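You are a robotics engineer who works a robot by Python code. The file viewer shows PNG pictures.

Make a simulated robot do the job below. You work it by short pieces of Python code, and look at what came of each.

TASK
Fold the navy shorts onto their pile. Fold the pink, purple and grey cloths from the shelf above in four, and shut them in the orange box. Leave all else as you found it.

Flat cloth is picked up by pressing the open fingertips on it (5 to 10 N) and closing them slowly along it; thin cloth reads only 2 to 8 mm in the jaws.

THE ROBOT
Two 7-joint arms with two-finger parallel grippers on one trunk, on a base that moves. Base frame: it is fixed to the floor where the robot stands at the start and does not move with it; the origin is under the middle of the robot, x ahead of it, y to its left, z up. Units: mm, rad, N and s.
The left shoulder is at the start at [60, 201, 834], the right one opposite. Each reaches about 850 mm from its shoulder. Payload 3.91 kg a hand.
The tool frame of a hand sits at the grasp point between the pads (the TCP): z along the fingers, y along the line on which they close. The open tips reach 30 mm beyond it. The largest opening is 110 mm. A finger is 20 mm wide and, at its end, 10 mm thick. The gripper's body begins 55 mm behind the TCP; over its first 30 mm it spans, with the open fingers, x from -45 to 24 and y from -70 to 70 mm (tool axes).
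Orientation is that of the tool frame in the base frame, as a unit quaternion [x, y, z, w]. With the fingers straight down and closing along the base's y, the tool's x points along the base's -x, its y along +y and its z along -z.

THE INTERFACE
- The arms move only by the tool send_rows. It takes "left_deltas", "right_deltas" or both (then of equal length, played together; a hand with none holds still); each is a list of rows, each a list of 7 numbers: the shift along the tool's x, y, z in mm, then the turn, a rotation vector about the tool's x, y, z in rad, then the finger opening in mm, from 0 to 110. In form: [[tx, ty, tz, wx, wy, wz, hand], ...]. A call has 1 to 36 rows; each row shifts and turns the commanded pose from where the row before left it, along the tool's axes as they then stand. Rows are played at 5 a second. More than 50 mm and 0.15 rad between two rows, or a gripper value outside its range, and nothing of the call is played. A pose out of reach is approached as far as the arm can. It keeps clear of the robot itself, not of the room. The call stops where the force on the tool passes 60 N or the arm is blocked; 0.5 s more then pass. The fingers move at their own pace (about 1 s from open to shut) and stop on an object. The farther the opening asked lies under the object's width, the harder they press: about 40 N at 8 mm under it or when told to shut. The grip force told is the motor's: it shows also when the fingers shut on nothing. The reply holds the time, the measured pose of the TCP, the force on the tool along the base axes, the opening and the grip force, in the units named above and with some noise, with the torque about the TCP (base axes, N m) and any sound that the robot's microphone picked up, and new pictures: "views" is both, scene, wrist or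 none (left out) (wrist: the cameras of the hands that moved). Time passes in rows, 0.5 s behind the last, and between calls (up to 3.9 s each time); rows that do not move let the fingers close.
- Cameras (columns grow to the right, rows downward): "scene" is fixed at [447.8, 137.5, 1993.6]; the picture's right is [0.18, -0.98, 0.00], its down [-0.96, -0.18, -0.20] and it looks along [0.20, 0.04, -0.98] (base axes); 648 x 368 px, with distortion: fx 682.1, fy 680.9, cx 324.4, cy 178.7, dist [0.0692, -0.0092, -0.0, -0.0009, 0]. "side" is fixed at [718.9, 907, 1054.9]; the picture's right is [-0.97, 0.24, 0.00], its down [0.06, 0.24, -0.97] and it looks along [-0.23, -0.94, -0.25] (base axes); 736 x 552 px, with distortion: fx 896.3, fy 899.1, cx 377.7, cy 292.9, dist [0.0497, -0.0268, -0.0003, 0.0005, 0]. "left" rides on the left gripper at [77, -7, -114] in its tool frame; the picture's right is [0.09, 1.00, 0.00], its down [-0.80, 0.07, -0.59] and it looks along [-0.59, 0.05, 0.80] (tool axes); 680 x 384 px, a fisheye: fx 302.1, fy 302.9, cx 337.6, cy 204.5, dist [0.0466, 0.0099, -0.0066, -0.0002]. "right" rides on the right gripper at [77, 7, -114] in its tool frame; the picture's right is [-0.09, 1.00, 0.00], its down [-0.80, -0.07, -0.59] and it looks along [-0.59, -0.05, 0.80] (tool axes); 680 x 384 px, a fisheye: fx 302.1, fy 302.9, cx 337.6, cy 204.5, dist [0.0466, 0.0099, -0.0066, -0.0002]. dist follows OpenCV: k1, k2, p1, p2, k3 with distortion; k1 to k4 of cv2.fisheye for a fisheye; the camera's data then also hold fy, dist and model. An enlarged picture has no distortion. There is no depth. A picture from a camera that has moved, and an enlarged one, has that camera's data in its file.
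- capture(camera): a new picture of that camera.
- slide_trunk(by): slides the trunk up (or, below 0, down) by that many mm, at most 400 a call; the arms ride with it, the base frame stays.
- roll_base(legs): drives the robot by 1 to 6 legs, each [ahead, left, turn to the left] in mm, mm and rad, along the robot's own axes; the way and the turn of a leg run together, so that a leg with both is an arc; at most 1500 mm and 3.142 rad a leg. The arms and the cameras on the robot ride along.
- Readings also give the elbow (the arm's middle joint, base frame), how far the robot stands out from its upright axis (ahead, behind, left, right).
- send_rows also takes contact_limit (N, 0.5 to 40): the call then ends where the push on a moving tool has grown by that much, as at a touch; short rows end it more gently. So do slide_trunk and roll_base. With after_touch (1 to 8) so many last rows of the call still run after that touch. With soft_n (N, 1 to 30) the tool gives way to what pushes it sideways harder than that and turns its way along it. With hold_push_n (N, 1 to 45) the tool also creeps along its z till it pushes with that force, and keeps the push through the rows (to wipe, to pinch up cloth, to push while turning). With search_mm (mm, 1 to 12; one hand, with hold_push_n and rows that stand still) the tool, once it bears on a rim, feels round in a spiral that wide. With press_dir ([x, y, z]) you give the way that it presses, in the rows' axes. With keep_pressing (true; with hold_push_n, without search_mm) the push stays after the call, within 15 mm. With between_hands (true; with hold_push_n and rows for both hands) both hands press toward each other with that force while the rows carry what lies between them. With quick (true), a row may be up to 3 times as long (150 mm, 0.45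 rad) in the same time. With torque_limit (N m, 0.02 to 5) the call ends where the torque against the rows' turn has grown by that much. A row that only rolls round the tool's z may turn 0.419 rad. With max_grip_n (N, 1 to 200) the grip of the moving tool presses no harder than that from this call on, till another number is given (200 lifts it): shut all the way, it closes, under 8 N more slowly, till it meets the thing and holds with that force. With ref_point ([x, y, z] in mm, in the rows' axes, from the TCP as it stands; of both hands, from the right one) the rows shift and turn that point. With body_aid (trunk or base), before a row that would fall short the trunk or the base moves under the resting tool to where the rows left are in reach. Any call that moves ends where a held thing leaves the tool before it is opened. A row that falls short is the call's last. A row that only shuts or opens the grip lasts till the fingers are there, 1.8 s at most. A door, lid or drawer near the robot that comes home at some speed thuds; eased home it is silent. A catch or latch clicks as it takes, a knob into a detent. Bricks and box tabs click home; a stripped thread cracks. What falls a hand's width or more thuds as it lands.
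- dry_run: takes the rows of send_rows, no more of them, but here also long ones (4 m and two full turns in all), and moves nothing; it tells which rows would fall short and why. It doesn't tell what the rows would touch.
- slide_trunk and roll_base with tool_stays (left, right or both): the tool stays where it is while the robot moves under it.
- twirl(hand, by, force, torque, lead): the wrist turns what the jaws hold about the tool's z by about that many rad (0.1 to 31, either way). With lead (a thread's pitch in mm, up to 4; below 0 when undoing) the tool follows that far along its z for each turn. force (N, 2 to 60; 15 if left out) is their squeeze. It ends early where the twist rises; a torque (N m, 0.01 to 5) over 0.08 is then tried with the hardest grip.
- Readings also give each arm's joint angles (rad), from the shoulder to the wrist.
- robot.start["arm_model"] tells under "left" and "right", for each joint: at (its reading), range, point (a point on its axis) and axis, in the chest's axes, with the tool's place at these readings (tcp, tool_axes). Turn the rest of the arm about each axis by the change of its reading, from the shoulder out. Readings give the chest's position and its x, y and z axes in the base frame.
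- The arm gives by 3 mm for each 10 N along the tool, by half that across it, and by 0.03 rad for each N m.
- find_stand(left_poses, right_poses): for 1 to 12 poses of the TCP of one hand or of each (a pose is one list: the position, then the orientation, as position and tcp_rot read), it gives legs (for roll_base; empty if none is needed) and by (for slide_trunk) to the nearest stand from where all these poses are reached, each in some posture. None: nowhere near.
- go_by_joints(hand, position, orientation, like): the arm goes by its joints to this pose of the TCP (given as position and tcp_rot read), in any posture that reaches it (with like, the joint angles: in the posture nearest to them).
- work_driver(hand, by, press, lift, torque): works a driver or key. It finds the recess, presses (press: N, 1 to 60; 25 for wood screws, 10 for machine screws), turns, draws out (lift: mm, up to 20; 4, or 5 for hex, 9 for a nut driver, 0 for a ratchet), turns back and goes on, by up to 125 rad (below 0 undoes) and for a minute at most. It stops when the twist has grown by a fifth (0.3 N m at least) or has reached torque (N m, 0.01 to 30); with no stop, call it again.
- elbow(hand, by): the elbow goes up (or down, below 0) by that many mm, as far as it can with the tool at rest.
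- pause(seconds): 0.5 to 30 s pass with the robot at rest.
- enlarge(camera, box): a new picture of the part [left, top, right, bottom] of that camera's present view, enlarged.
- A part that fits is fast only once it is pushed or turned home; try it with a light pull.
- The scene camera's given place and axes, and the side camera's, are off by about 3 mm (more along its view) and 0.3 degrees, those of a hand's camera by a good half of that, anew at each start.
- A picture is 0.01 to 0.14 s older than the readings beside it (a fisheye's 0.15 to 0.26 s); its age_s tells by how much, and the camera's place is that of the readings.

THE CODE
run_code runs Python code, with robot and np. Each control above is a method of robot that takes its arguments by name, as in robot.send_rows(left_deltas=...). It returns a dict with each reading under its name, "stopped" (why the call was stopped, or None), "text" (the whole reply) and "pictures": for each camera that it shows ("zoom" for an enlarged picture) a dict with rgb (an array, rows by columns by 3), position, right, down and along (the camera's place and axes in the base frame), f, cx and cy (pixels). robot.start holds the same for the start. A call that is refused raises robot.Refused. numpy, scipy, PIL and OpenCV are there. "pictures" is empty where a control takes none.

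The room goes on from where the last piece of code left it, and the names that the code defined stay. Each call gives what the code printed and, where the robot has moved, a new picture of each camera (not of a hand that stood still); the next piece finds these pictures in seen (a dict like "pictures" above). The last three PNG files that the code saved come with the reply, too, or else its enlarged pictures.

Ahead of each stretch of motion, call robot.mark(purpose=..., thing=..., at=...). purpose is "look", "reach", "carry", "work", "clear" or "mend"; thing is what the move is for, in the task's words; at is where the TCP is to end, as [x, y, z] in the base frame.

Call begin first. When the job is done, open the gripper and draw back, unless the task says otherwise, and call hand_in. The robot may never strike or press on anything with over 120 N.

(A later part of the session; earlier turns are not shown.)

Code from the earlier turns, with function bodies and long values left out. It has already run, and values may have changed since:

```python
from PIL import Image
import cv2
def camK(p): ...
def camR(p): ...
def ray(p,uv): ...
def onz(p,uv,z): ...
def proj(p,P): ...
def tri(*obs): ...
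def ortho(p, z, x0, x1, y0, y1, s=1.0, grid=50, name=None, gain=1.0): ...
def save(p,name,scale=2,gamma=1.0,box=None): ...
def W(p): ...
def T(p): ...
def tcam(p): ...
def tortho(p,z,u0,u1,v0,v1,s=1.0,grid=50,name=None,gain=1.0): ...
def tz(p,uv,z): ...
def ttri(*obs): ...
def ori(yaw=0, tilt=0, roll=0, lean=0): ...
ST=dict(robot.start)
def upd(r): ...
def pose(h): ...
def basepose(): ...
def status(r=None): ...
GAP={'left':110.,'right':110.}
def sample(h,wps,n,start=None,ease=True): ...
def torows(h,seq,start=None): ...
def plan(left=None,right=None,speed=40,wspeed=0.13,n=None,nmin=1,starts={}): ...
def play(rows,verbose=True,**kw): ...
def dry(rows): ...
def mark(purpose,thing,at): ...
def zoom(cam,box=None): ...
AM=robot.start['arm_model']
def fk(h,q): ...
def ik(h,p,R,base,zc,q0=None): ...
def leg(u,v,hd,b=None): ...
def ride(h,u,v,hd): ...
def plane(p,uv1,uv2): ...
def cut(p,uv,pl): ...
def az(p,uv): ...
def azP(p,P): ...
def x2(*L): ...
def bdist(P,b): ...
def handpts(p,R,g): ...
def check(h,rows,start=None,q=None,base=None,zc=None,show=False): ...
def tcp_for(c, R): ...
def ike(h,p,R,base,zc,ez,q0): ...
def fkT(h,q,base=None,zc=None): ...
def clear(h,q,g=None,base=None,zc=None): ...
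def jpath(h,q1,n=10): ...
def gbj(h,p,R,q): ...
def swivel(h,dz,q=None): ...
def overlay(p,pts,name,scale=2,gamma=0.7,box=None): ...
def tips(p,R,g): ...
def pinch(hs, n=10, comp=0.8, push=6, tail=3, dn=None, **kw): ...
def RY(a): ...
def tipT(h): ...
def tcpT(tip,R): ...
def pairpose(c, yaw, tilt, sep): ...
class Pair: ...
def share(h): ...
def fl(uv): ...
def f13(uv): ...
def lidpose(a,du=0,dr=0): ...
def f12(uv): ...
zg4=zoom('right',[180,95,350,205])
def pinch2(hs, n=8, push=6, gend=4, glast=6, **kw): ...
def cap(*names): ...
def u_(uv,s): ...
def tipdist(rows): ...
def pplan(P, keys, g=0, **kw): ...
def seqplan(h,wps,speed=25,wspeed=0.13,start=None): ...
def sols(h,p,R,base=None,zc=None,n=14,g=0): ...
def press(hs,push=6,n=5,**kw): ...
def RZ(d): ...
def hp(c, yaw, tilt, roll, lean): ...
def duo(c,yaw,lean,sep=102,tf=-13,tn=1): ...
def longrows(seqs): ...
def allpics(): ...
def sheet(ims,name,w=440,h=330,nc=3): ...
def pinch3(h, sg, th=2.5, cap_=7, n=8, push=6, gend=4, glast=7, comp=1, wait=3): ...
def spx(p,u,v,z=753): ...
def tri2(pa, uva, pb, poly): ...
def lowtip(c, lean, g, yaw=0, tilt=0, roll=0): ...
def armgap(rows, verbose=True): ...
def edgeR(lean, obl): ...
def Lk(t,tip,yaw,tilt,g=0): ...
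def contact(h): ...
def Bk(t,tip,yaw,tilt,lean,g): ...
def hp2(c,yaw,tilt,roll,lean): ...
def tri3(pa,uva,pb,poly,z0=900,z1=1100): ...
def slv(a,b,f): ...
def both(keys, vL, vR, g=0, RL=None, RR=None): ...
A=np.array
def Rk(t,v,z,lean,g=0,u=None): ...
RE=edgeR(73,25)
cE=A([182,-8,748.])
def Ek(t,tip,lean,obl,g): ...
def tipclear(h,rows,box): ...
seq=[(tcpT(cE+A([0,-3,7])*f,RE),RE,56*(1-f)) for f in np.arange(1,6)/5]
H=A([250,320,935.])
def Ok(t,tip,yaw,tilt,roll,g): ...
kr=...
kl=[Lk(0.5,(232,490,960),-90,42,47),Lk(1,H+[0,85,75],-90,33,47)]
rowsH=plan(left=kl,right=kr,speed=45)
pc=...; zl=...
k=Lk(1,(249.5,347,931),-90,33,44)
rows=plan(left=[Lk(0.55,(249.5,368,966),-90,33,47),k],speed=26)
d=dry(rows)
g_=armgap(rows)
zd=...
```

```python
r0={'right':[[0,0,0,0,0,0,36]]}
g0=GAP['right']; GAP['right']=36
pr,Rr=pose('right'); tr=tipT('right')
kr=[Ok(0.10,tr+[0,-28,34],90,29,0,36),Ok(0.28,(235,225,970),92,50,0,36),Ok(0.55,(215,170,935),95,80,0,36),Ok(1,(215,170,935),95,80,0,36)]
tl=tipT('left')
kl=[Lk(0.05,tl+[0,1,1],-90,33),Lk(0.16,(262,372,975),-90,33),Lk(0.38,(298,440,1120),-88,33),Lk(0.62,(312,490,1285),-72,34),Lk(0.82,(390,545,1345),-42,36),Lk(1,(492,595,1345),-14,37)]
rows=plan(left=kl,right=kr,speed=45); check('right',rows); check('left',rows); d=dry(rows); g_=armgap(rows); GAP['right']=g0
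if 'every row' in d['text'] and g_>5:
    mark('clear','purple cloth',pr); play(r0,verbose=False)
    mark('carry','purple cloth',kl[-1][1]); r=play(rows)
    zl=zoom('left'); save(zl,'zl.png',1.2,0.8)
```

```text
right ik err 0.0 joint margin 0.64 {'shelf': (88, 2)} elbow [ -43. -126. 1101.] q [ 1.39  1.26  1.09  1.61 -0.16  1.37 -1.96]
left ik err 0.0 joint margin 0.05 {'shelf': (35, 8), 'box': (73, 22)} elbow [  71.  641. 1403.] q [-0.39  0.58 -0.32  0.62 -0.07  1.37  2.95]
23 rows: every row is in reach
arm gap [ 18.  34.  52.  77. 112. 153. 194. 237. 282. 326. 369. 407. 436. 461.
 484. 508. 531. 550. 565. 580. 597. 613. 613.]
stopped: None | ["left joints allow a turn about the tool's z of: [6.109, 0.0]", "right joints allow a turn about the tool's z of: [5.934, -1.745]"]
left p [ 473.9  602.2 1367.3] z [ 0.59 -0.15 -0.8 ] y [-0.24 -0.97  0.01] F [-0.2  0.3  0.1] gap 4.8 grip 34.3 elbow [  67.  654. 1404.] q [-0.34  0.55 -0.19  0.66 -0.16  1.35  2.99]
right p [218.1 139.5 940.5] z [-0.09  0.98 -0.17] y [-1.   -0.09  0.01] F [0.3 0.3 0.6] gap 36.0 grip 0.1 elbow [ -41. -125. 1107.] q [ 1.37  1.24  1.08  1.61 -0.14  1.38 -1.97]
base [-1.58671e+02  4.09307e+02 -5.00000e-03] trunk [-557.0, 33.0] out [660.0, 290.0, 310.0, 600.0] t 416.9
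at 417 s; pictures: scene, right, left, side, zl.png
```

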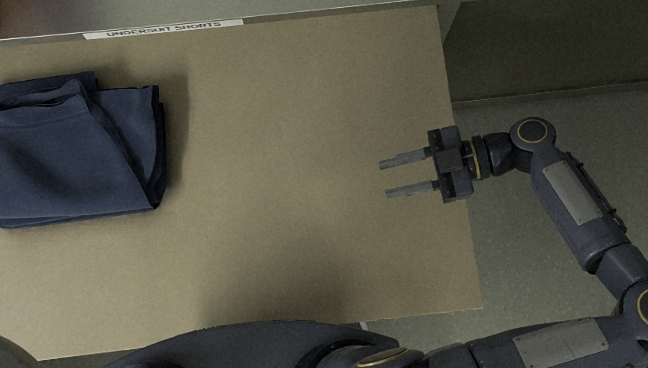

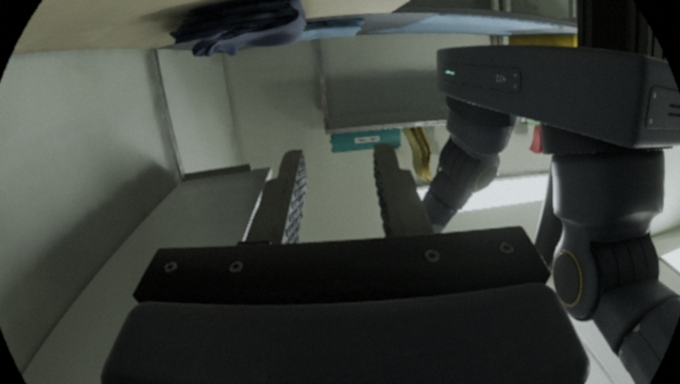

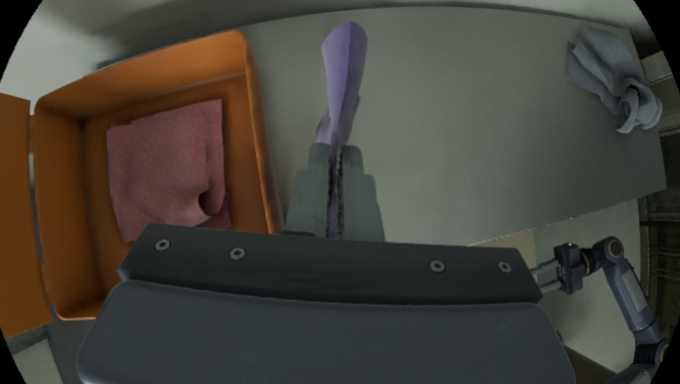

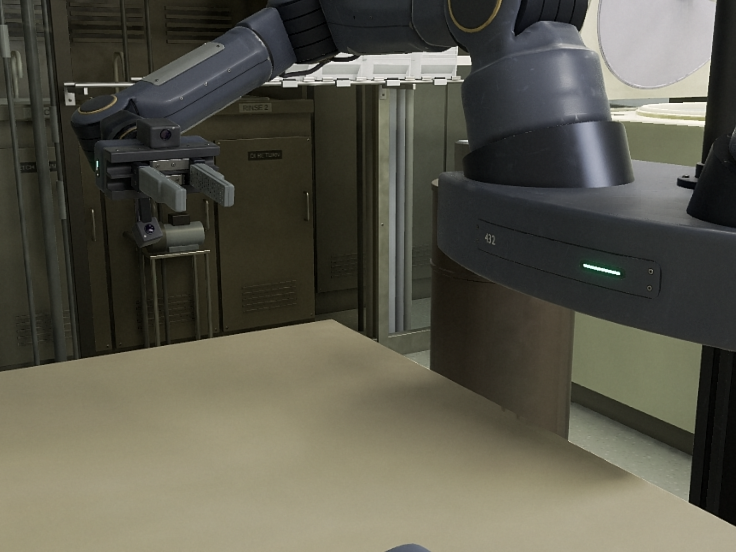

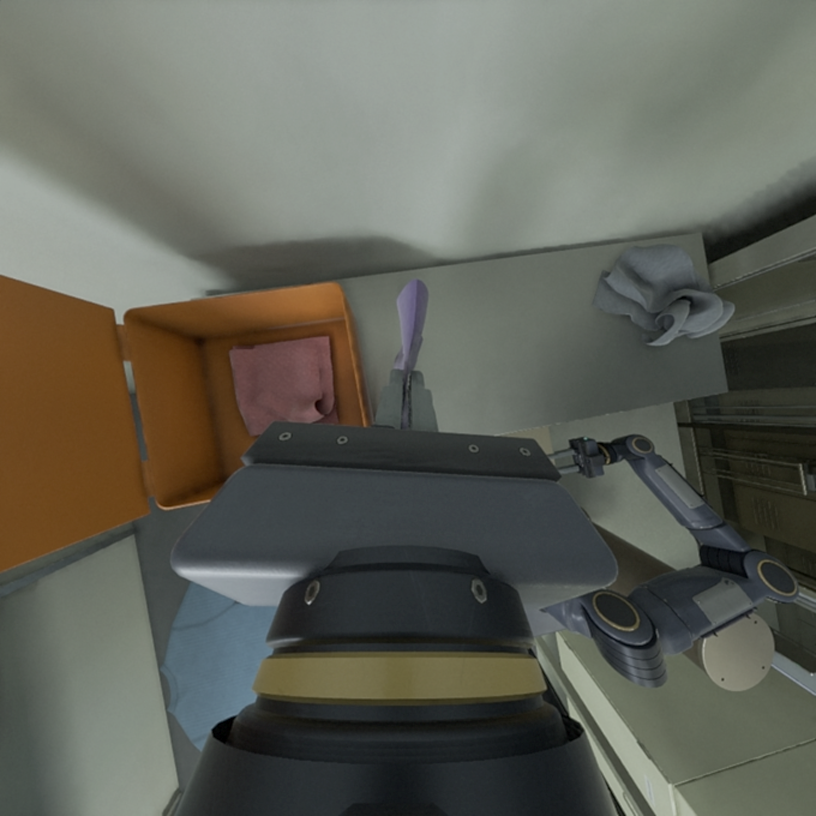

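```python
ZB5=zoom('left',[60,40,290,260]); save(ZB5,'zb.png',1.3,0.8)
ZG5=zoom('left',[550,15,675,145]); save(ZG5,'zg.png',1.5,0.7)
print(ST['left_joint angles'],AM['left']['range'])
```

```text
[-0.335, 0.545, -0.188, 0.66, -0.162, 1.351, 2.986] [[-2.25147, 2.25147], [-1.46608, 2.05949], [-2.56563, 2.56563], [0.03491, 2.6529], [-2.86234, 2.86234], [-2.00713, 2.00713], [-3.00197, 3.00197]]
at 417 s; pictures: zb.png, zg.png
```

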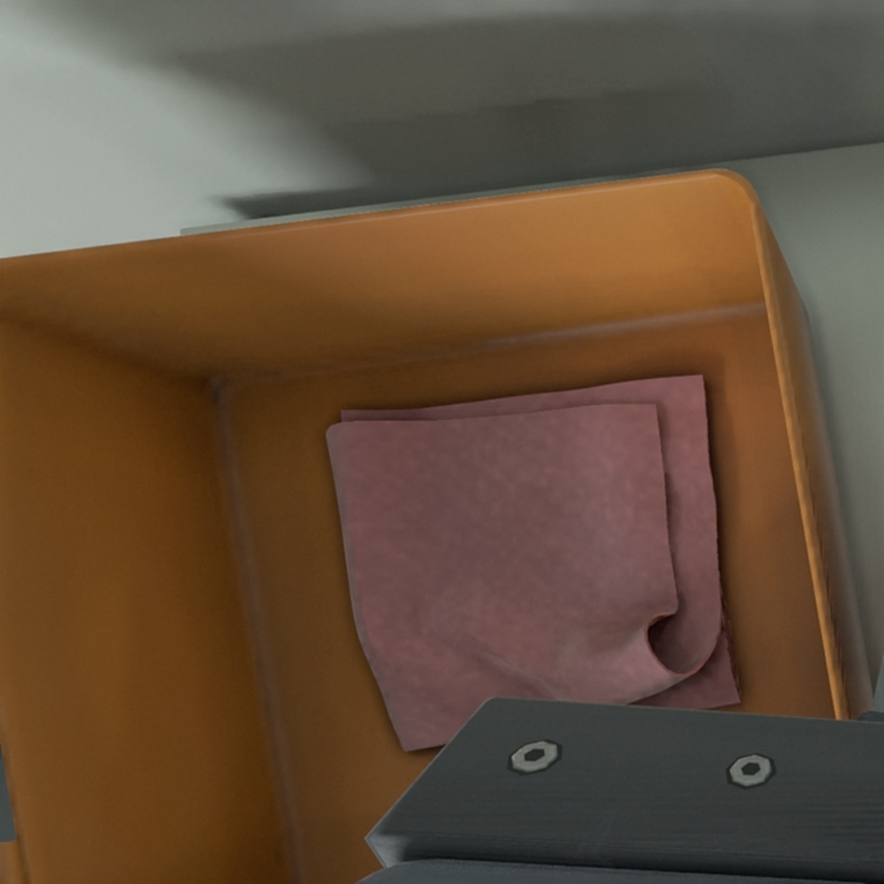

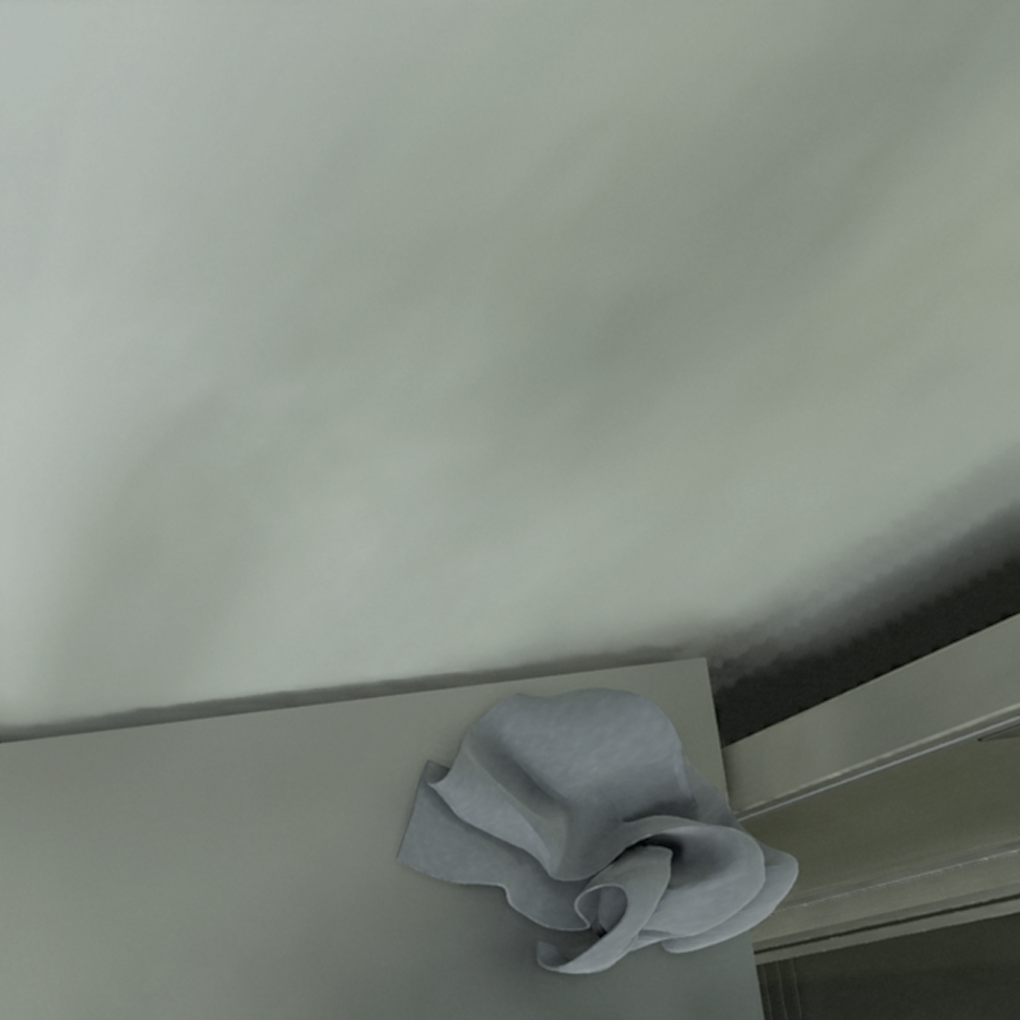

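```python
print('pink',tz(ZB5,A([(703,375),(741,703),(405,750),(327,428),(656,404)])/1.3,1200).tolist())
print('grey',tz(ZG5,A([(397,857),(428,761),(450,882),(505,886)])/1.5,1192).tolist())
print('rim',tz(ZB5,A([(735,175),(840,715),(0,260)])/1.3,1273).tolist())
kl=[Lk(0.3,(517,665,1312),-10,35),Lk(0.56,(528,720,1283),-6,34),Lk(0.8,(532,767,1254),-4,33),Lk(1,(533,802,1226),-3,33)]
rows=plan(left=kl,speed=24); check('left',rows); d=dry(rows)
if 'every row' in d['text']:
    mark('carry','purple cloth',kl[-1][1]); r=play(rows)
    zl=zoom('left',[140,0,540,260]); save(zl,'zl.png',1.3,0.8)
```

```text
pink [[599.5, 697.0, 1200.0], [462.5, 704.2, 1200.0], [466.6, 838.7, 1200.0], [600.0, 847.5, 1200.0], [590.4, 717.8, 1200.0]]
grey [[588.9, 242.4, 1192.0], [645.8, 211.2, 1192.0], [568.5, 210.2, 1192.0], [560.9, 174.0, 1192.0]]
rim [[629.1, 656.3, 1273.0], [454.5, 652.2, 1273.0], [632.1, 875.4, 1273.0]]
left ik err 0.0 joint margin 0.05 {'shelf': (31, 12), 'box': (0, 6), 'lid': (29, 12)} elbow [ 117.  713. 1352.] q [ 0.07  0.69 -0.28  0.57  0.05  1.26  2.76]
13 rows: every row is in reach
stopped: None | ["left joints allow a turn about the tool's z of: [5.934, -0.175]"]
left p [ 516.5  802.7 1252.6] z [ 0.54 -0.02 -0.84] y [-0.05 -1.   -0.01] F [-0.3  0.2  0.4] gap 4.8 grip 34.5 elbow [ 113.  718. 1353.] q [ 0.1   0.68 -0.2   0.57 -0.02  1.26  2.78]
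right p [218.  139.8 940.6] z [-0.09  0.98 -0.18] y [-1.   -0.09  0.01] F [0.3 0.3 0.2] gap 36.0 grip 0.2 elbow [ -42. -125. 1107.] q [ 1.37  1.24  1.08  1.61 -0.14  1.38 -1.97]
base [-1.58671e+02  4.09307e+02 -5.00000e-03] trunk [-557.0, 33.0] out [700.0, 290.0, 460.0, 590.0] t 420.8
at 421 s; pictures: scene, left, side, zl.png
```

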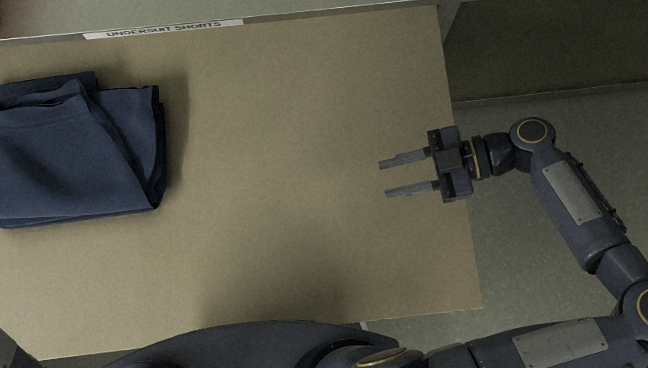

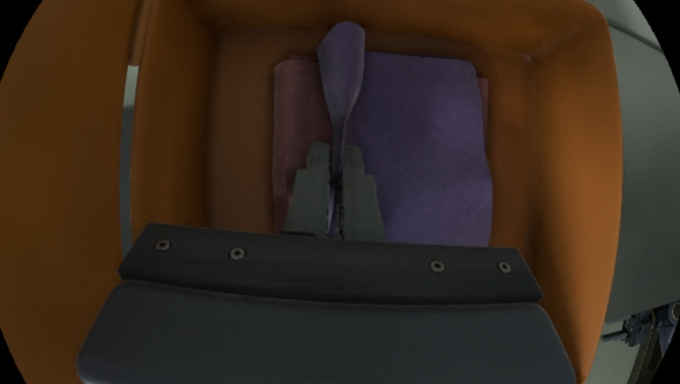

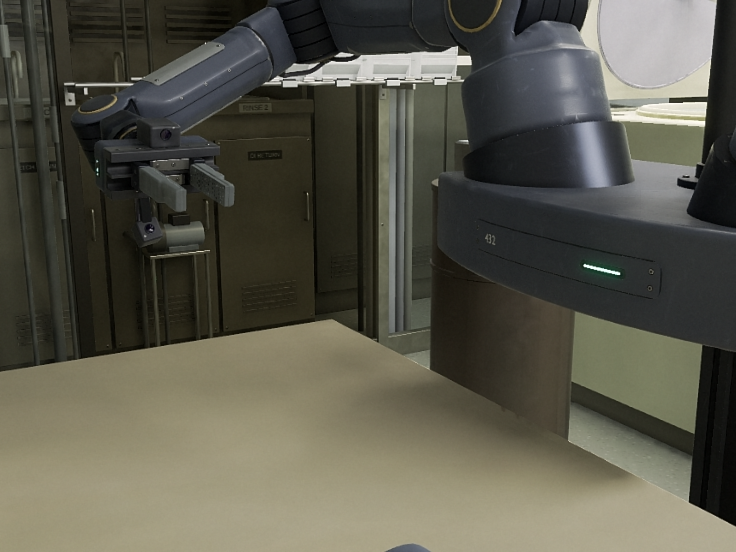

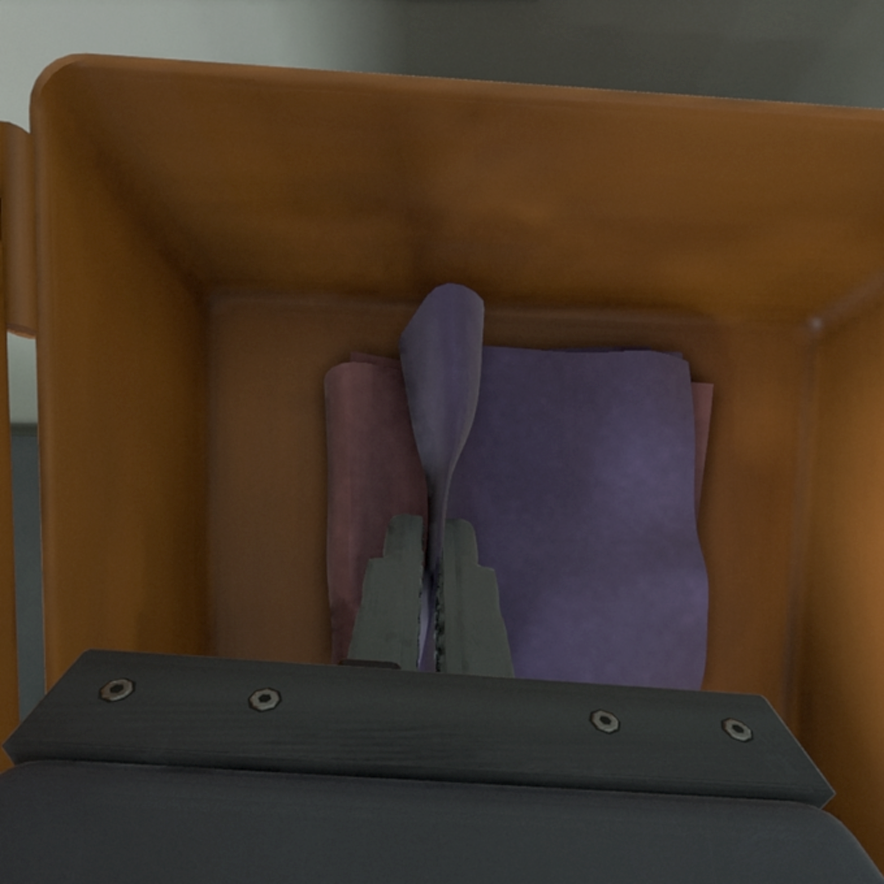

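```python
r0={'left':[[0,0,0,0,0,0,18]]}
g0=GAP['left']; GAP['left']=18
kl=[Bk(0.22,(533,821,1227),-3,33,8,18),Bk(0.40,(533,835,1236),-3,33,13,18),Bk(0.7,(530,820,1280),-4,34,8,18),Bk(1,(512,770,1325),-8,35,0,22)]
rows=plan(left=kl,speed=20); check('left',rows); d=dry(rows); GAP['left']=g0
if 'every row' in d['text']:
    mark('clear','purple cloth',kl[-1][1]); play({'left':r0['left']+rows['left']})
    zl=zoom('left',[170,30,470,260]); save(zl,'zl.png',1.3,0.7)
```

```text
left ik err 1.2 joint margin 0.05 {'shelf': (29, 2), 'box': (0, 0), 'lid': (11, 5)} elbow [ 140.  704. 1333.] q [ 0.06  0.78 -0.16  0.08 -0.01  1.64  2.76]
13 rows: every row is in reach
stopped: None | ["left joints allow a turn about the tool's z of: [5.76, -0.175]"]
left p [ 494.4  773.4 1349.3] z [ 0.57 -0.09 -0.82] y [-0.14 -0.99  0.01] F [-0.1  0.4  0.3] gap 20.7 grip 0.1 elbow [ 145.  705. 1326.] q [ 0.07  0.81 -0.16  0.02 -0.    1.68  2.75]
right p [218.1 139.9 940.6] z [-0.09  0.98 -0.17] y [-1.   -0.09  0.01] F [0.4 0.5 0.4] gap 36.0 grip 0.0 elbow [ -41. -125. 1107.] q [ 1.37  1.24  1.08  1.61 -0.14  1.38 -1.97]
base [-1.58671e+02  4.09307e+02 -5.00000e-03] trunk [-557.0, 33.0] out [680.0, 290.0, 440.0, 590.0] t 424.5
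at 425 s; pictures: scene, left, side, zl.png
```

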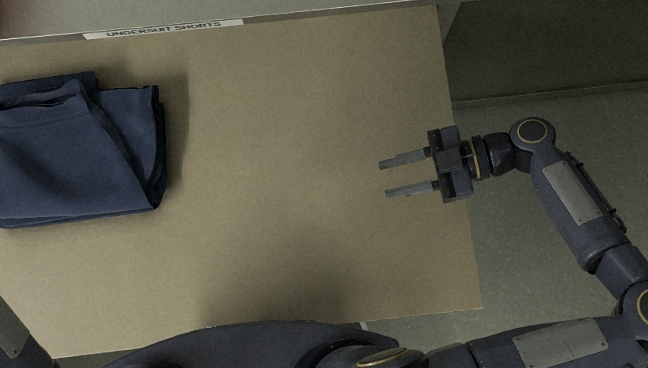

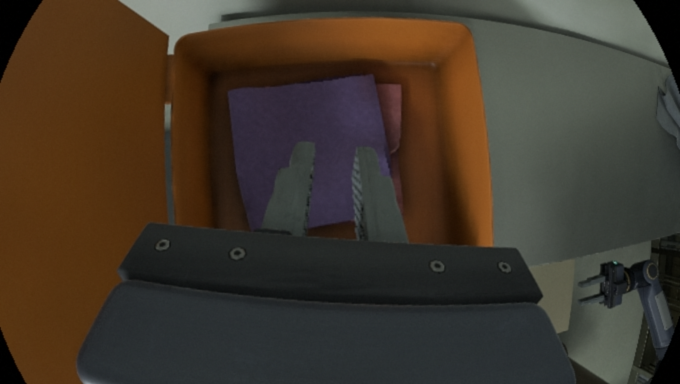

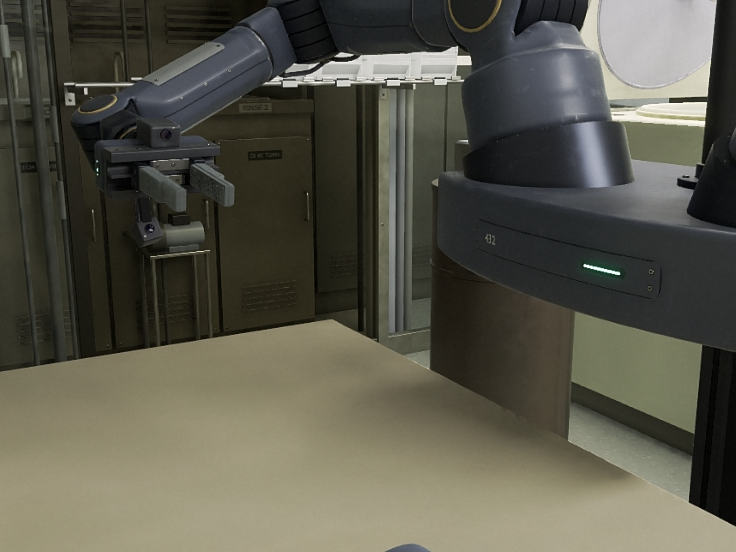

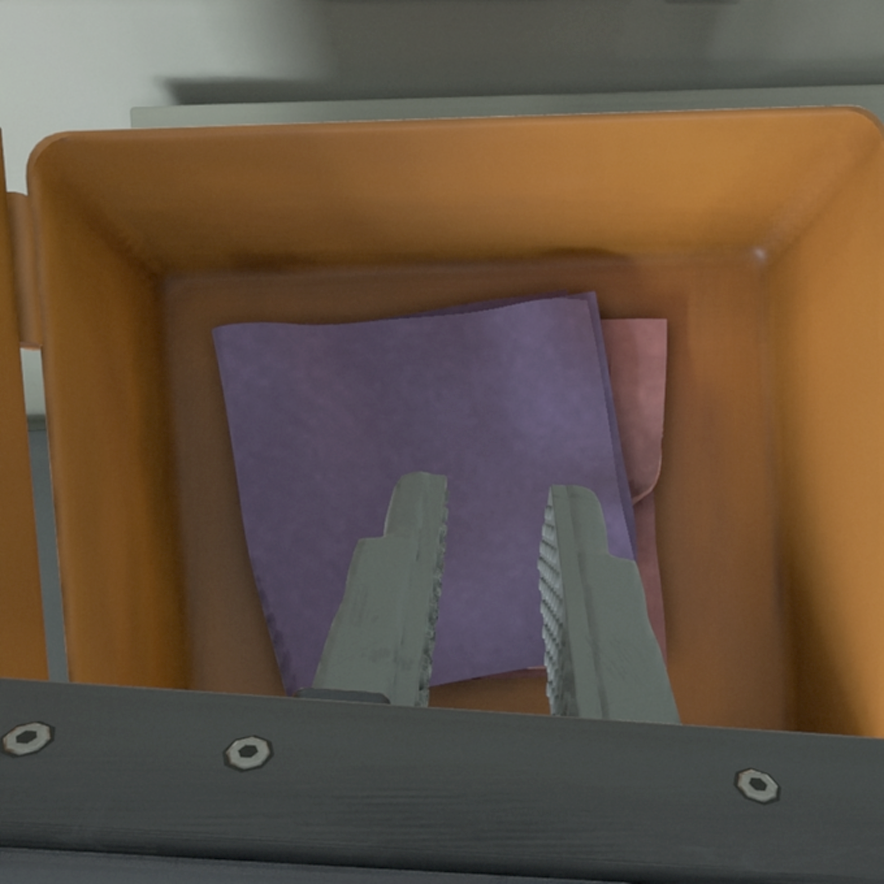

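```python
print('purple',tz(zl,A([(213,327),(597,292),(290,700)])/1.3,1210).tolist())
ZG6=zoom('left',[610,30,680,150])
def crop3(p,c,r,name=None,size=600,gamma=0.7):
    t=tcam(p); pc=proj(t,A([c],float))[0]; d_=np.linalg.norm(A(c)-t['position']); h=int(r*p['f']/d_*1.2)
    x0,y0=int(pc[0]-h),int(pc[1]-h); M=A([[size/(2*h),0,-x0*size/(2*h)],[0,size/(2*h),-y0*size/(2*h)]])
    im=cv2.warpAffine(np.ascontiguousarray(p['rgb']),M,(size,size),flags=cv2.INTER_CUBIC); im=(255*(im/255.)**gamma).astype(np.uint8)
    return im,(x0,y0,2*h/size)
CR={}; ims=[]
for n in ['ZPG1','ZPG2','zq4','zg4','ZG5','ZG6']:
    p=globals()[n]; im,CR[n]=crop3(p,(575,140,1215),125,size=520); cv2.putText(im,n,(3,14),0,0.5,(255,255,0),1); ims.append(im); print(n,tcam(p)['position'].round(0),CR[n])
Image.fromarray(np.vstack([np.hstack(ims[:3]),np.hstack(ims[3:])])).save('g.png')
```

```text
purple [[599.5, 865.2, 1210.0], [605.4, 723.5, 1210.0], [461.6, 848.2, 1210.0]]
ZPG1 [ 467.  610. 1500.] (376, 378, 0.3038461538461538)
ZPG2 [ 497.  782. 1480.] (626, 430, 0.2423076923076923)
zq4 [ 227.  253. 1445.] (-193, 246, 1.1538461538461537)
zg4 [ 227.  253. 1445.] (16, 28, 1.4307692307692308)
ZG5 [ 467.  612. 1505.] (306, 462, 0.36153846153846153)
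ZG6 [ 492.  782. 1487.] (570, 527, 0.2923076923076923)
at 425 s; pictures: g.png
```

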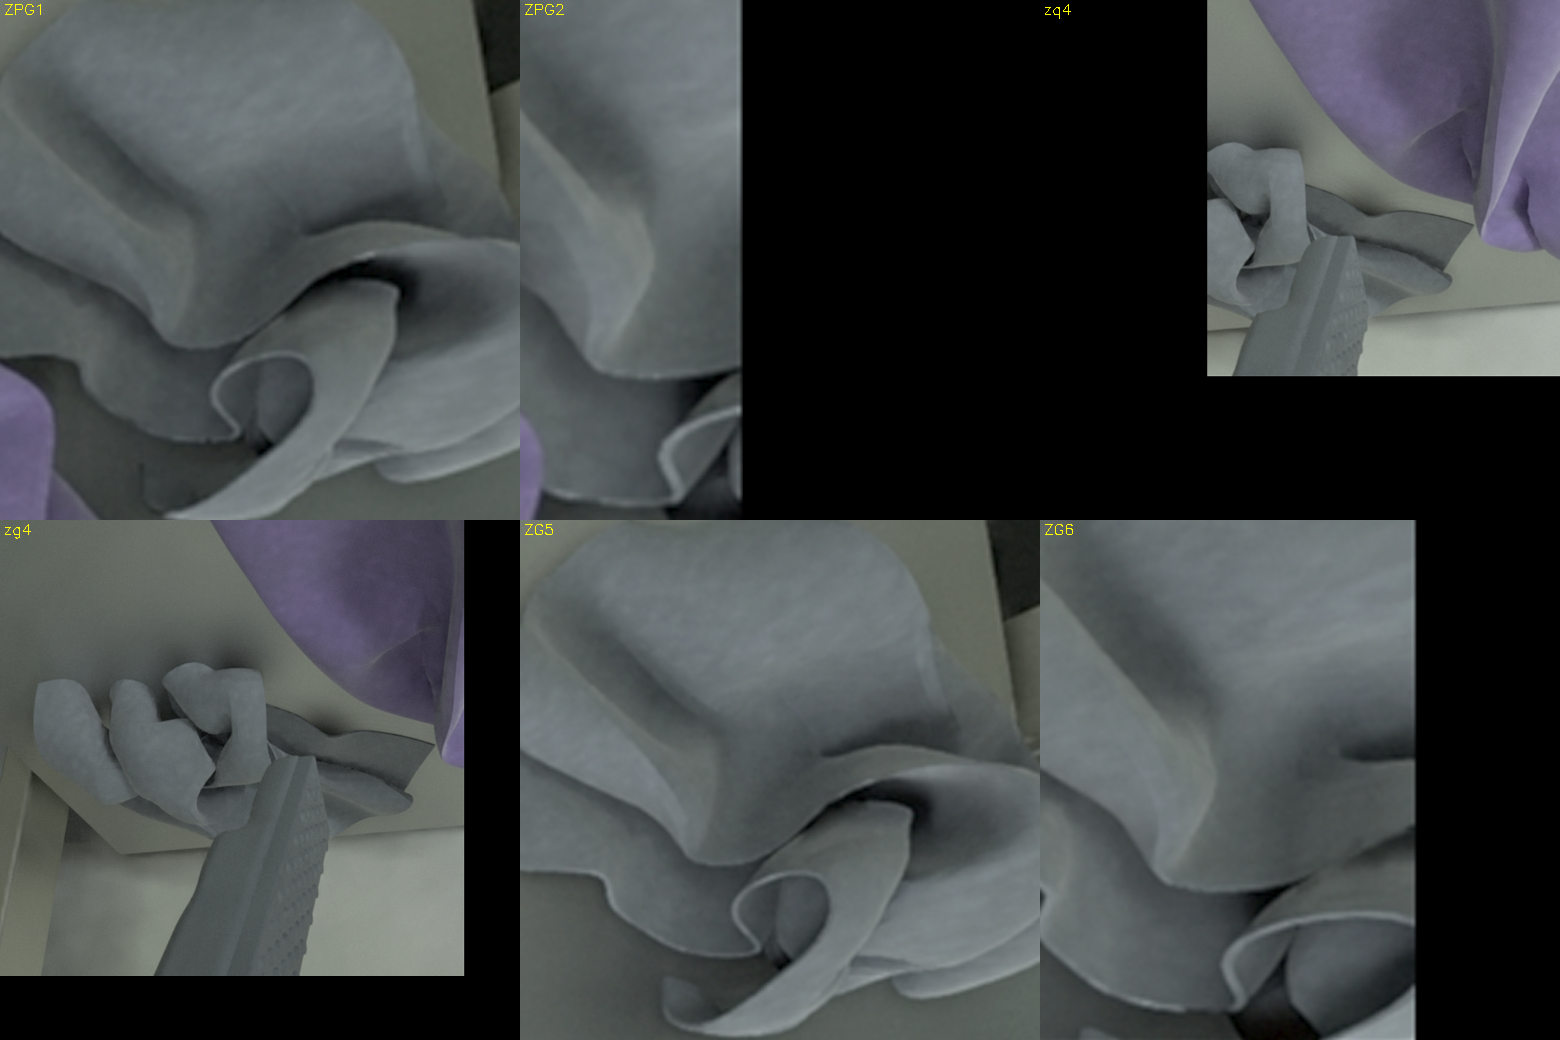

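```python
def crop4(p,box,name,s,gamma=0.7):
    save(p,name,s,gamma,box); return lambda px: A(px,float)/s+A(box[:2])
fa=crop4(zg4,[40,200,680,560],'ga.png',2.2)
fb=crop4(ZG5,[240,430,560,680],'gb.png',4)
```

```text
at 425 s; pictures: ga.png, gb.png
```

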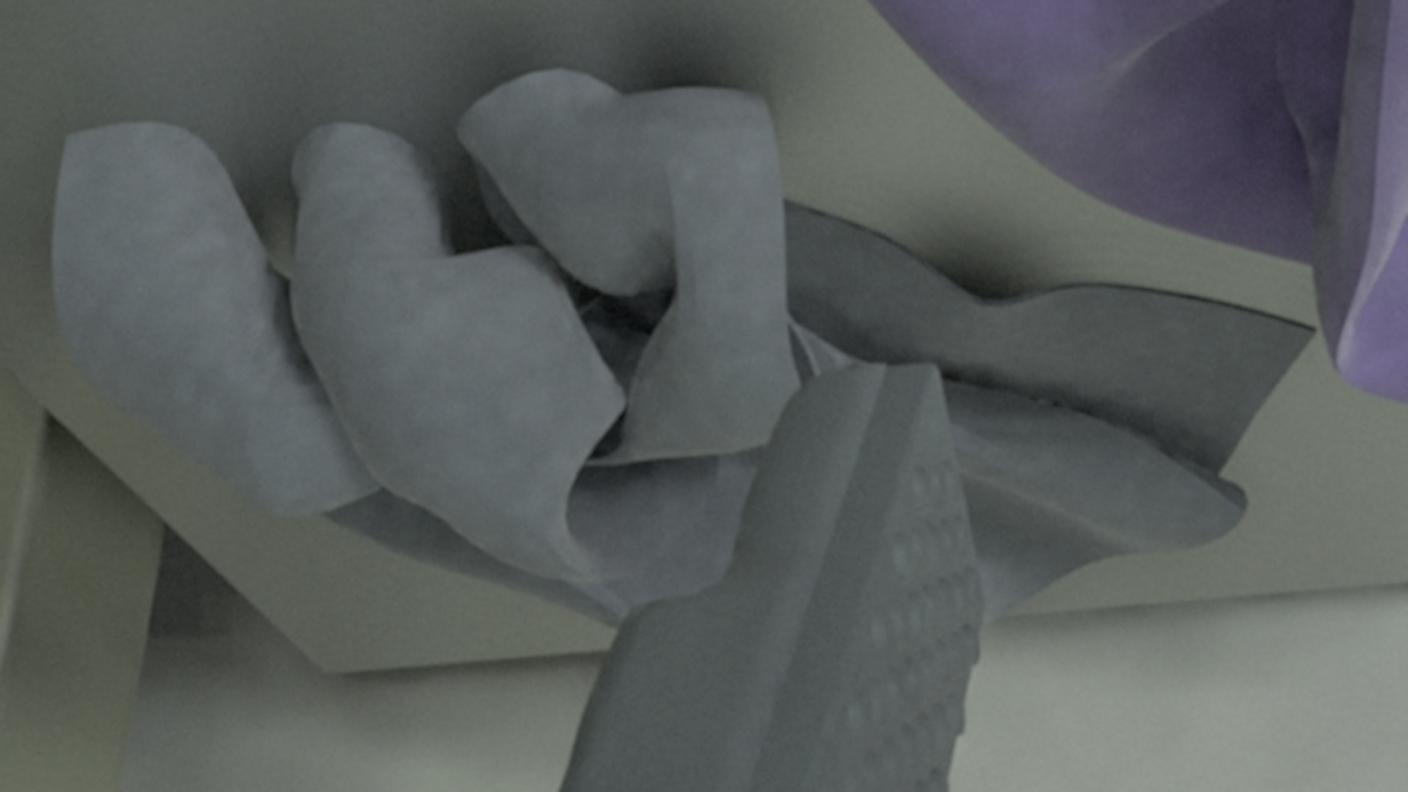

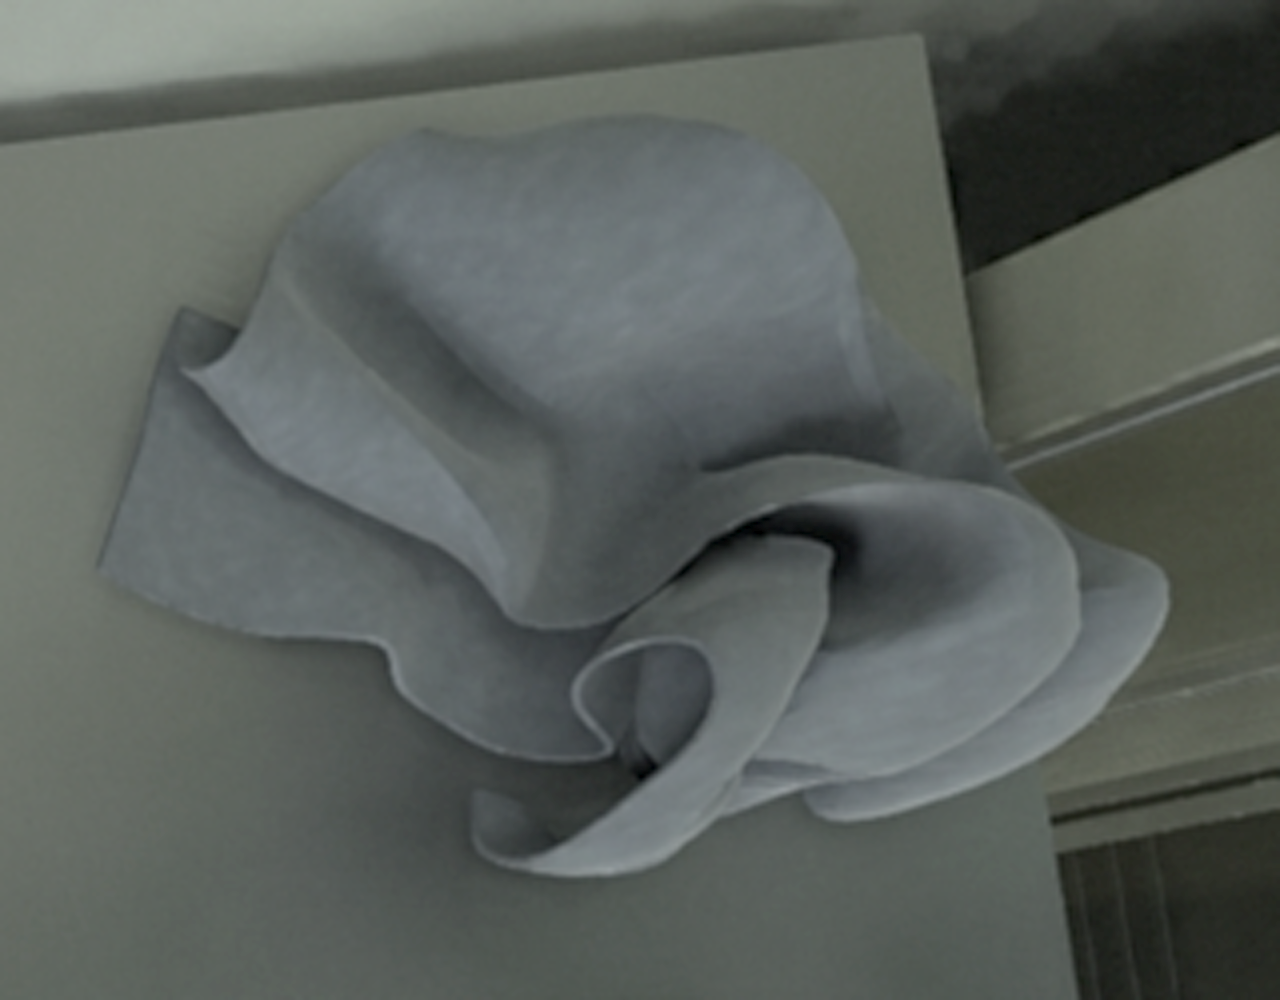

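```python
print('corner',ttri((zg4,fa((1316,328))),(ZG5,fb((100,570)))))
print('flap a',tz(zg4,[fa(p) for p in[(1316,328),(1270,392),(1220,472),(1200,298),(1100,284),(990,302)]],1192).tolist())
print('flap b',tz(ZG5,[fb(p) for p in[(100,570),(135,460),(182,308),(200,622),(300,640),(380,640)]],1192).tolist())
polya=[fa(p) for p in[(1245,505),(1225,480),(1140,435),(1050,403),(950,380),(860,362)]]
for px in[(185,370),(225,420),(270,460),(350,505),(440,545),(520,620)]:
    x=tri3(ZG5,fb(px),zg4,polya); print(px,x)
print('top',ttri((zg4,fa((630,455))),(ZG5,fb((830,548)))))
print('bump',tri3(ZG5,fb((380,640)),zg4,[fa(p) for p in[(1100,284),(990,302),(900,245)]]))
b=basepose(); zc=ST['chest position'][2]; print(zc)
for h in('left','right'):
    a,M,pts=fk(h,np.array(ST[h+'_joint angles'])); print(h,np.linalg.norm(a-pts[5]).round(),np.linalg.norm(pts[1]-pts[3]).round(),np.linalg.norm(pts[3]-pts[5]).round())
for tl in(18,25,30,35,40):
    p,R=hp2((590,222,1192),-29,tl,0,-1.8)
    for dz in(0,30):
        s=sols('right',p,R,zc=zc+dz,n=5); print(tl,dz,[(x[0],x[1].round(2).tolist(),x[2][3].round().tolist()) for x in s[:1]])
```

```text
corner (array([ 589.7,  238.2, 1190.3]), [1.5, 1.5])
flap a [[589.6, 237.6, 1192.0], [609.1, 227.1, 1192.0], [636.3, 214.3, 1192.0], [577.0, 217.7, 1192.0], [570.1, 200.7, 1192.0], [572.4, 180.5, 1192.0]]
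flap b [[587.8, 242.3, 1192.0], [612.2, 229.1, 1192.0], [646.1, 211.0, 1192.0], [572.3, 219.8, 1192.0], [564.6, 195.6, 1192.0], [561.7, 175.5, 1192.0]]
(185, 370) [ 637.6  198.1 1180.5]
(225, 420) [ 620.5  200.8 1190.3]
(270, 460) [ 605.6  202.9 1199.5]
(350, 505) [ 586.5  205.1 1212.8]
(440, 545) [ 566.   219.2 1235.1]
(520, 620) [ 547.   211.4 1239.8]
top (array([ 555. ,  123.3, 1229.3]), [0.6, 0.6])
bump [ 558.9  188.6 1201.4]
1112.5
left 205.0 338.0 312.0
right 205.0 338.0 312.0
18 0 []
18 30 []
25 0 []
25 30 []
30 0 []
30 30 []
35 0 [(0.05, [-0.33, 1.21, -1.61, 0.08, 0.85, 1.49, 0.53], [198.0, 262.0, 1261.0])]
35 30 [(0.34, [-0.39, 1.1, -0.68, 0.38, -0.12, 1.28, 0.6], [178.0, 262.0, 1326.0])]
40 0 [(0.42, [-0.48, 1.07, -0.85, 0.45, -0.02, 1.21, 0.59], [163.0, 278.0, 1312.0])]
40 30 [(0.56, [-0.52, 1.07, -0.88, 0.6, -0.01, 1.09, 0.6], [157.0, 288.0, 1346.0])]
at 425 s; pictures: none, as the robot has not moved
```

```python
print('side cam',tcam(seen['side'])['position'].round(0),'scene',tcam(seen['scene'])['position'].round(0))
def tst(h,tip,R,q0):
    q,e_,pts=ik(h,tcpT(tip,R),R,b,zc,q0); q,e_,pts=ik(h,tcpT(tip,R),R,b,zc,q); rg=np.array(AM[h]['range'])
    print(h,tip,'err',round(e_,1),'m',round(float(np.min(np.minimum(q-rg[:,0],rg[:,1]-q))),2),q.round(2),pts[3].round()); return q
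for R0,q0 in((ori(90,40,180),[0.5,0.7,0.7,2,-0.6,0.65,2.0]),(ori(90,35,0),[0.5,0.7,0.7,2,-0.6,0.65,-1.0])):
    q=A(q0)
    for u,z,a in((140,1075,0),(156,1005,-2),(260,893,-8),(345,838,-10),(243,817,12),(170,769,22)): q=tst('right',(u,33,z),RY(a)*R0,q)
    print()
q=A([0.66,0.79,0.32,2.06,0.48,0.57,0.73])
q=tst('left',(200,520,1000),ori(-92,80,180),q); q=tst('left',(210,330,935),ori(-92,80,180),q)
for u,z,a in((140,1075,0),(156,1005,-2),(260,893,-8),(345,838,-10),(243,817,12),(170,769,22)): q=tst('left',(u,265,z),RY(a)*ori(-90,12,180),q)
q=A([0.5,0.7,0.7,2,-0.6,0.65,0.])
for y in(-90,-45,0,45,90,135): tst('right',(210,280,1190),ori(y,0,0),q)
```

```text
side cam [ 491.  941. 1055.] scene [   9.  283. 1994.]
right (140, 33, 1075) err 0.0 m 0.48 [1.23 0.18 0.48 1.7  0.17 1.53 0.79] [ -82.   41. 1406.]
right (156, 33, 1005) err 0.0 m 0.65 [1.17 0.35 0.46 1.72 0.09 1.36 0.83] [ -57.   -2. 1374.]
right (260, 33, 893) err 0.0 m 0.7 [ 0.9   0.81  0.35  1.36 -0.04  1.31  1.04] [  50.  -54. 1266.]
right (345, 33, 838) err 0.0 m 0.56 [ 0.74  1.13  0.32  0.9  -0.07  1.45  1.12] [ 123.  -38. 1178.]
right (243, 33, 817) err 0.0 m 1.08 [ 1.17  0.9   0.5   1.56 -0.03  0.91  0.67] [   0.  -94. 1227.]
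right (170, 33, 769) err 0.0 m 0.77 [ 1.48  0.99  0.58  1.73 -0.06  0.72  0.35] [ -76. -120. 1192.]

right (140, 33, 1075) err 0.0 m 0.53 [ 1.15  0.12  0.42  1.73  0.14  1.47 -2.33] [ -85.   57. 1415.]
right (156, 33, 1005) err 0.0 m 0.7 [ 1.1   0.3   0.4   1.76  0.06  1.3  -2.29] [ -57.   13. 1386.]
right (260, 33, 893) err 0.0 m 0.76 [ 0.84  0.76  0.3   1.4  -0.06  1.25 -2.08] [  54.  -41. 1282.]
right (345, 33, 838) err 0.0 m 0.62 [ 0.7   1.08  0.27  0.96 -0.09  1.38 -2.01] [ 126.  -29. 1196.]
right (243, 33, 817) err 0.0 m 0.56 [ 1.14  0.84  0.47  1.63 -0.05  0.8  -2.44] [   4.  -86. 1245.]
right (170, 33, 769) err 0.0 m 0.24 [ 1.47  0.94  0.58  1.81 -0.08  0.6  -2.77] [ -76. -117. 1206.]

left (200, 520, 1000) err 0.0 m 0.63 [0.89 0.75 0.52 2.02 0.65 1.08 0.64] [  47.  863. 1284.]
left (210, 330, 935) err 0.0 m 0.64 [0.6  1.26 0.68 2.01 0.87 0.47 0.44] [ 167.  816. 1149.]
left (140, 265, 1075) err 0.0 m 0.67 [-0.2   0.95  1.2   1.71  2.2  -1.33  0.1 ] [ 171.  624. 1316.]
left (156, 265, 1005) err 0.0 m 0.77 [-0.16  1.07  1.1   1.76  2.09 -1.21  0.1 ] [ 194.  621. 1282.]
left (260, 265, 893) err 0.0 m 0.7 [-0.07  1.36  0.96  1.43  2.02 -1.18 -0.24] [ 231.  613. 1187.]
left (345, 265, 838) err 0.0 m 0.51 [-0.09  1.55  0.94  1.01  2.03 -1.27 -0.55] [ 237.  581. 1130.]
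left (243, 265, 817) err 0.0 m 0.57 [-0.04  1.49  0.89  1.72  1.35 -1.07  0.23] [ 238.  605. 1145.]
left (170, 265, 769) err 0.0 m 0.41 [-0.13  1.65  0.79  1.93  0.91 -1.23  0.68] [ 235.  559. 1102.]
right (210, 280, 1190) err 0.0 m 0.43 [ 0.05  0.19  0.66  1.63 -0.4   1.58  2.22] [ -38.   90. 1424.]
right (210, 280, 1190) err 0.0 m 0.43 [ 0.1   0.2   0.73  1.63 -0.41  1.58  1.45] [ -35.   87. 1422.]
right (210, 280, 1190) err 0.0 m 0.42 [ 0.17  0.21  0.82  1.63 -0.43  1.59  0.69] [ -31.   82. 1419.]
right (210, 280, 1190) err 0.0 m 0.4 [ 0.25  0.23  0.92  1.63 -0.45  1.6  -0.07] [ -26.   76. 1415.]
right (210, 280, 1190) err 0.0 m 0.38 [ 0.35  0.27  1.07  1.63 -0.5   1.63 -0.81] [ -16.   66. 1408.]
right (210, 280, 1190) err 0.0 m 0.31 [ 0.49  0.38  1.32  1.63 -0.6   1.69 -1.49] [  10.   43. 1387.]
at 425 s; pictures: none, as the robot has not moved
```

```python
Cg=A([589.5,238.5,1191.]); yw=-27.5; e_=A([np.cos(np.radians(yw)),np.sin(np.radians(yw)),0]); n_=A([-e_[1],e_[0],0])
cg=Cg+12*e_-11*n_
pp,Rp=hp2(cg,yw,40,0,-1.8)
kr=[Ok(0.22,(225,175,1045),75,56,0,35),Ok(0.48,(265,200,1200),35,36,0,34),Ok(0.68,(355,232,1300),2,35,0,32),Ok(0.87,(490,250,1290),-22,39,0,32),(1,pp+A([0,0,40])-22*e_,Rp,32)]
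kl=[Lk(0.2,(405,725,1345),-28,37,24),Lk(0.42,(295,665,1295),-60,42,28),Lk(0.75,(230,610,1125),-86,62,33),Lk(1,(200,560,1010),-92,80,36)]
rows=plan(left=kl,right=kr,speed=46); check('right',rows); check('left',rows); d=dry(rows); g_=armgap(rows)
```

```text
right ik err 66.5 joint margin 0.05 {'shelf': (40, 24), 'wall': (87, 24)} elbow [  78.  384. 1339.] q [ 2.2  -1.11  1.57  1.03  0.59  0.97  0.29]
left ik err 0.0 joint margin 0.14 {'box': (42, 0), 'lid': (49, 0)} elbow [  81.  790. 1336.] q [ 0.48  0.64 -0.1   1.96  0.85  1.43  0.42]
25 rows: right hand would fall short: row 22, 23, 24, 25 (row 22: joint 1 at its end (1 is at the shoulder); short by 7.0 mm and 0.017 rad; another posture of the arm reaches the last pose; with body_aid the robot looks for a place from which the rows are in reach)
arm gap [614. 626. 631. 632. 631. 611. 576. 538. 501. 467. 440. 417. 397. 384.
 379. 381. 385. 386. 382. 373. 339. 302. 300. 297. 297.]
at 425 s; pictures: scene, side
```

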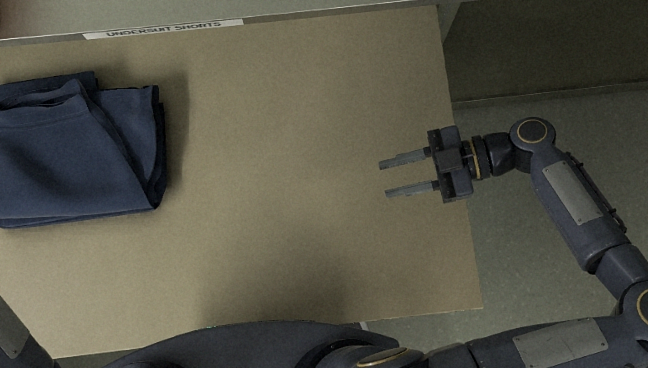

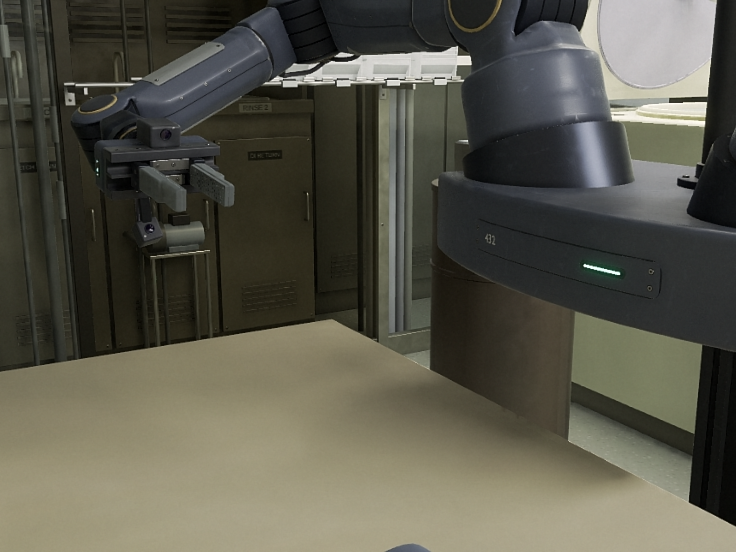

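```python
kr=[Ok(0.22,(250,190,1035),72,76,0,35),Ok(0.48,(305,215,1175),34,68,0,34),Ok(0.68,(370,238,1268),0,59,0,32),Ok(0.87,(490,250,1272),-22,48,0,32),(1,pp+A([0,0,40])-22*e_,Rp,32)]
rows=plan(left=kl,right=kr,speed=46); q,_=check('right',rows); d=dry(rows); g_=armgap(rows)
if 'every row' in d['text'] and q[1]>0.5:
    mark('reach','grey cloth',kr[-1][1]); r=play(rows)
    ZG7=zoom('right',[230,60,460,260]); save(ZG7,'zr.png',1.4,0.7)
```

```text
right ik err 66.5 joint margin 0.05 {'shelf': (40, 25), 'wall': (87, 25)} elbow [  78.  384. 1339.] q [ 2.2  -1.11  1.57  1.03  0.59  0.97  0.29]
26 rows: right hand would fall short: row 24, 25, 26 (row 24: joint 1 at its end (1 is at the shoulder); short by 17.0 mm and 0.035 rad; another posture of the arm reaches the last pose; with body_aid the robot looks for a place from which the rows are in reach)
arm gap [613. 624. 630. 632. 632. 605. 571. 535. 500. 469. 442. 419. 399. 383.
 363. 351. 347. 347. 342. 335. 333. 339. 325. 295. 296. 297.]
at 425 s; pictures: scene, side
```

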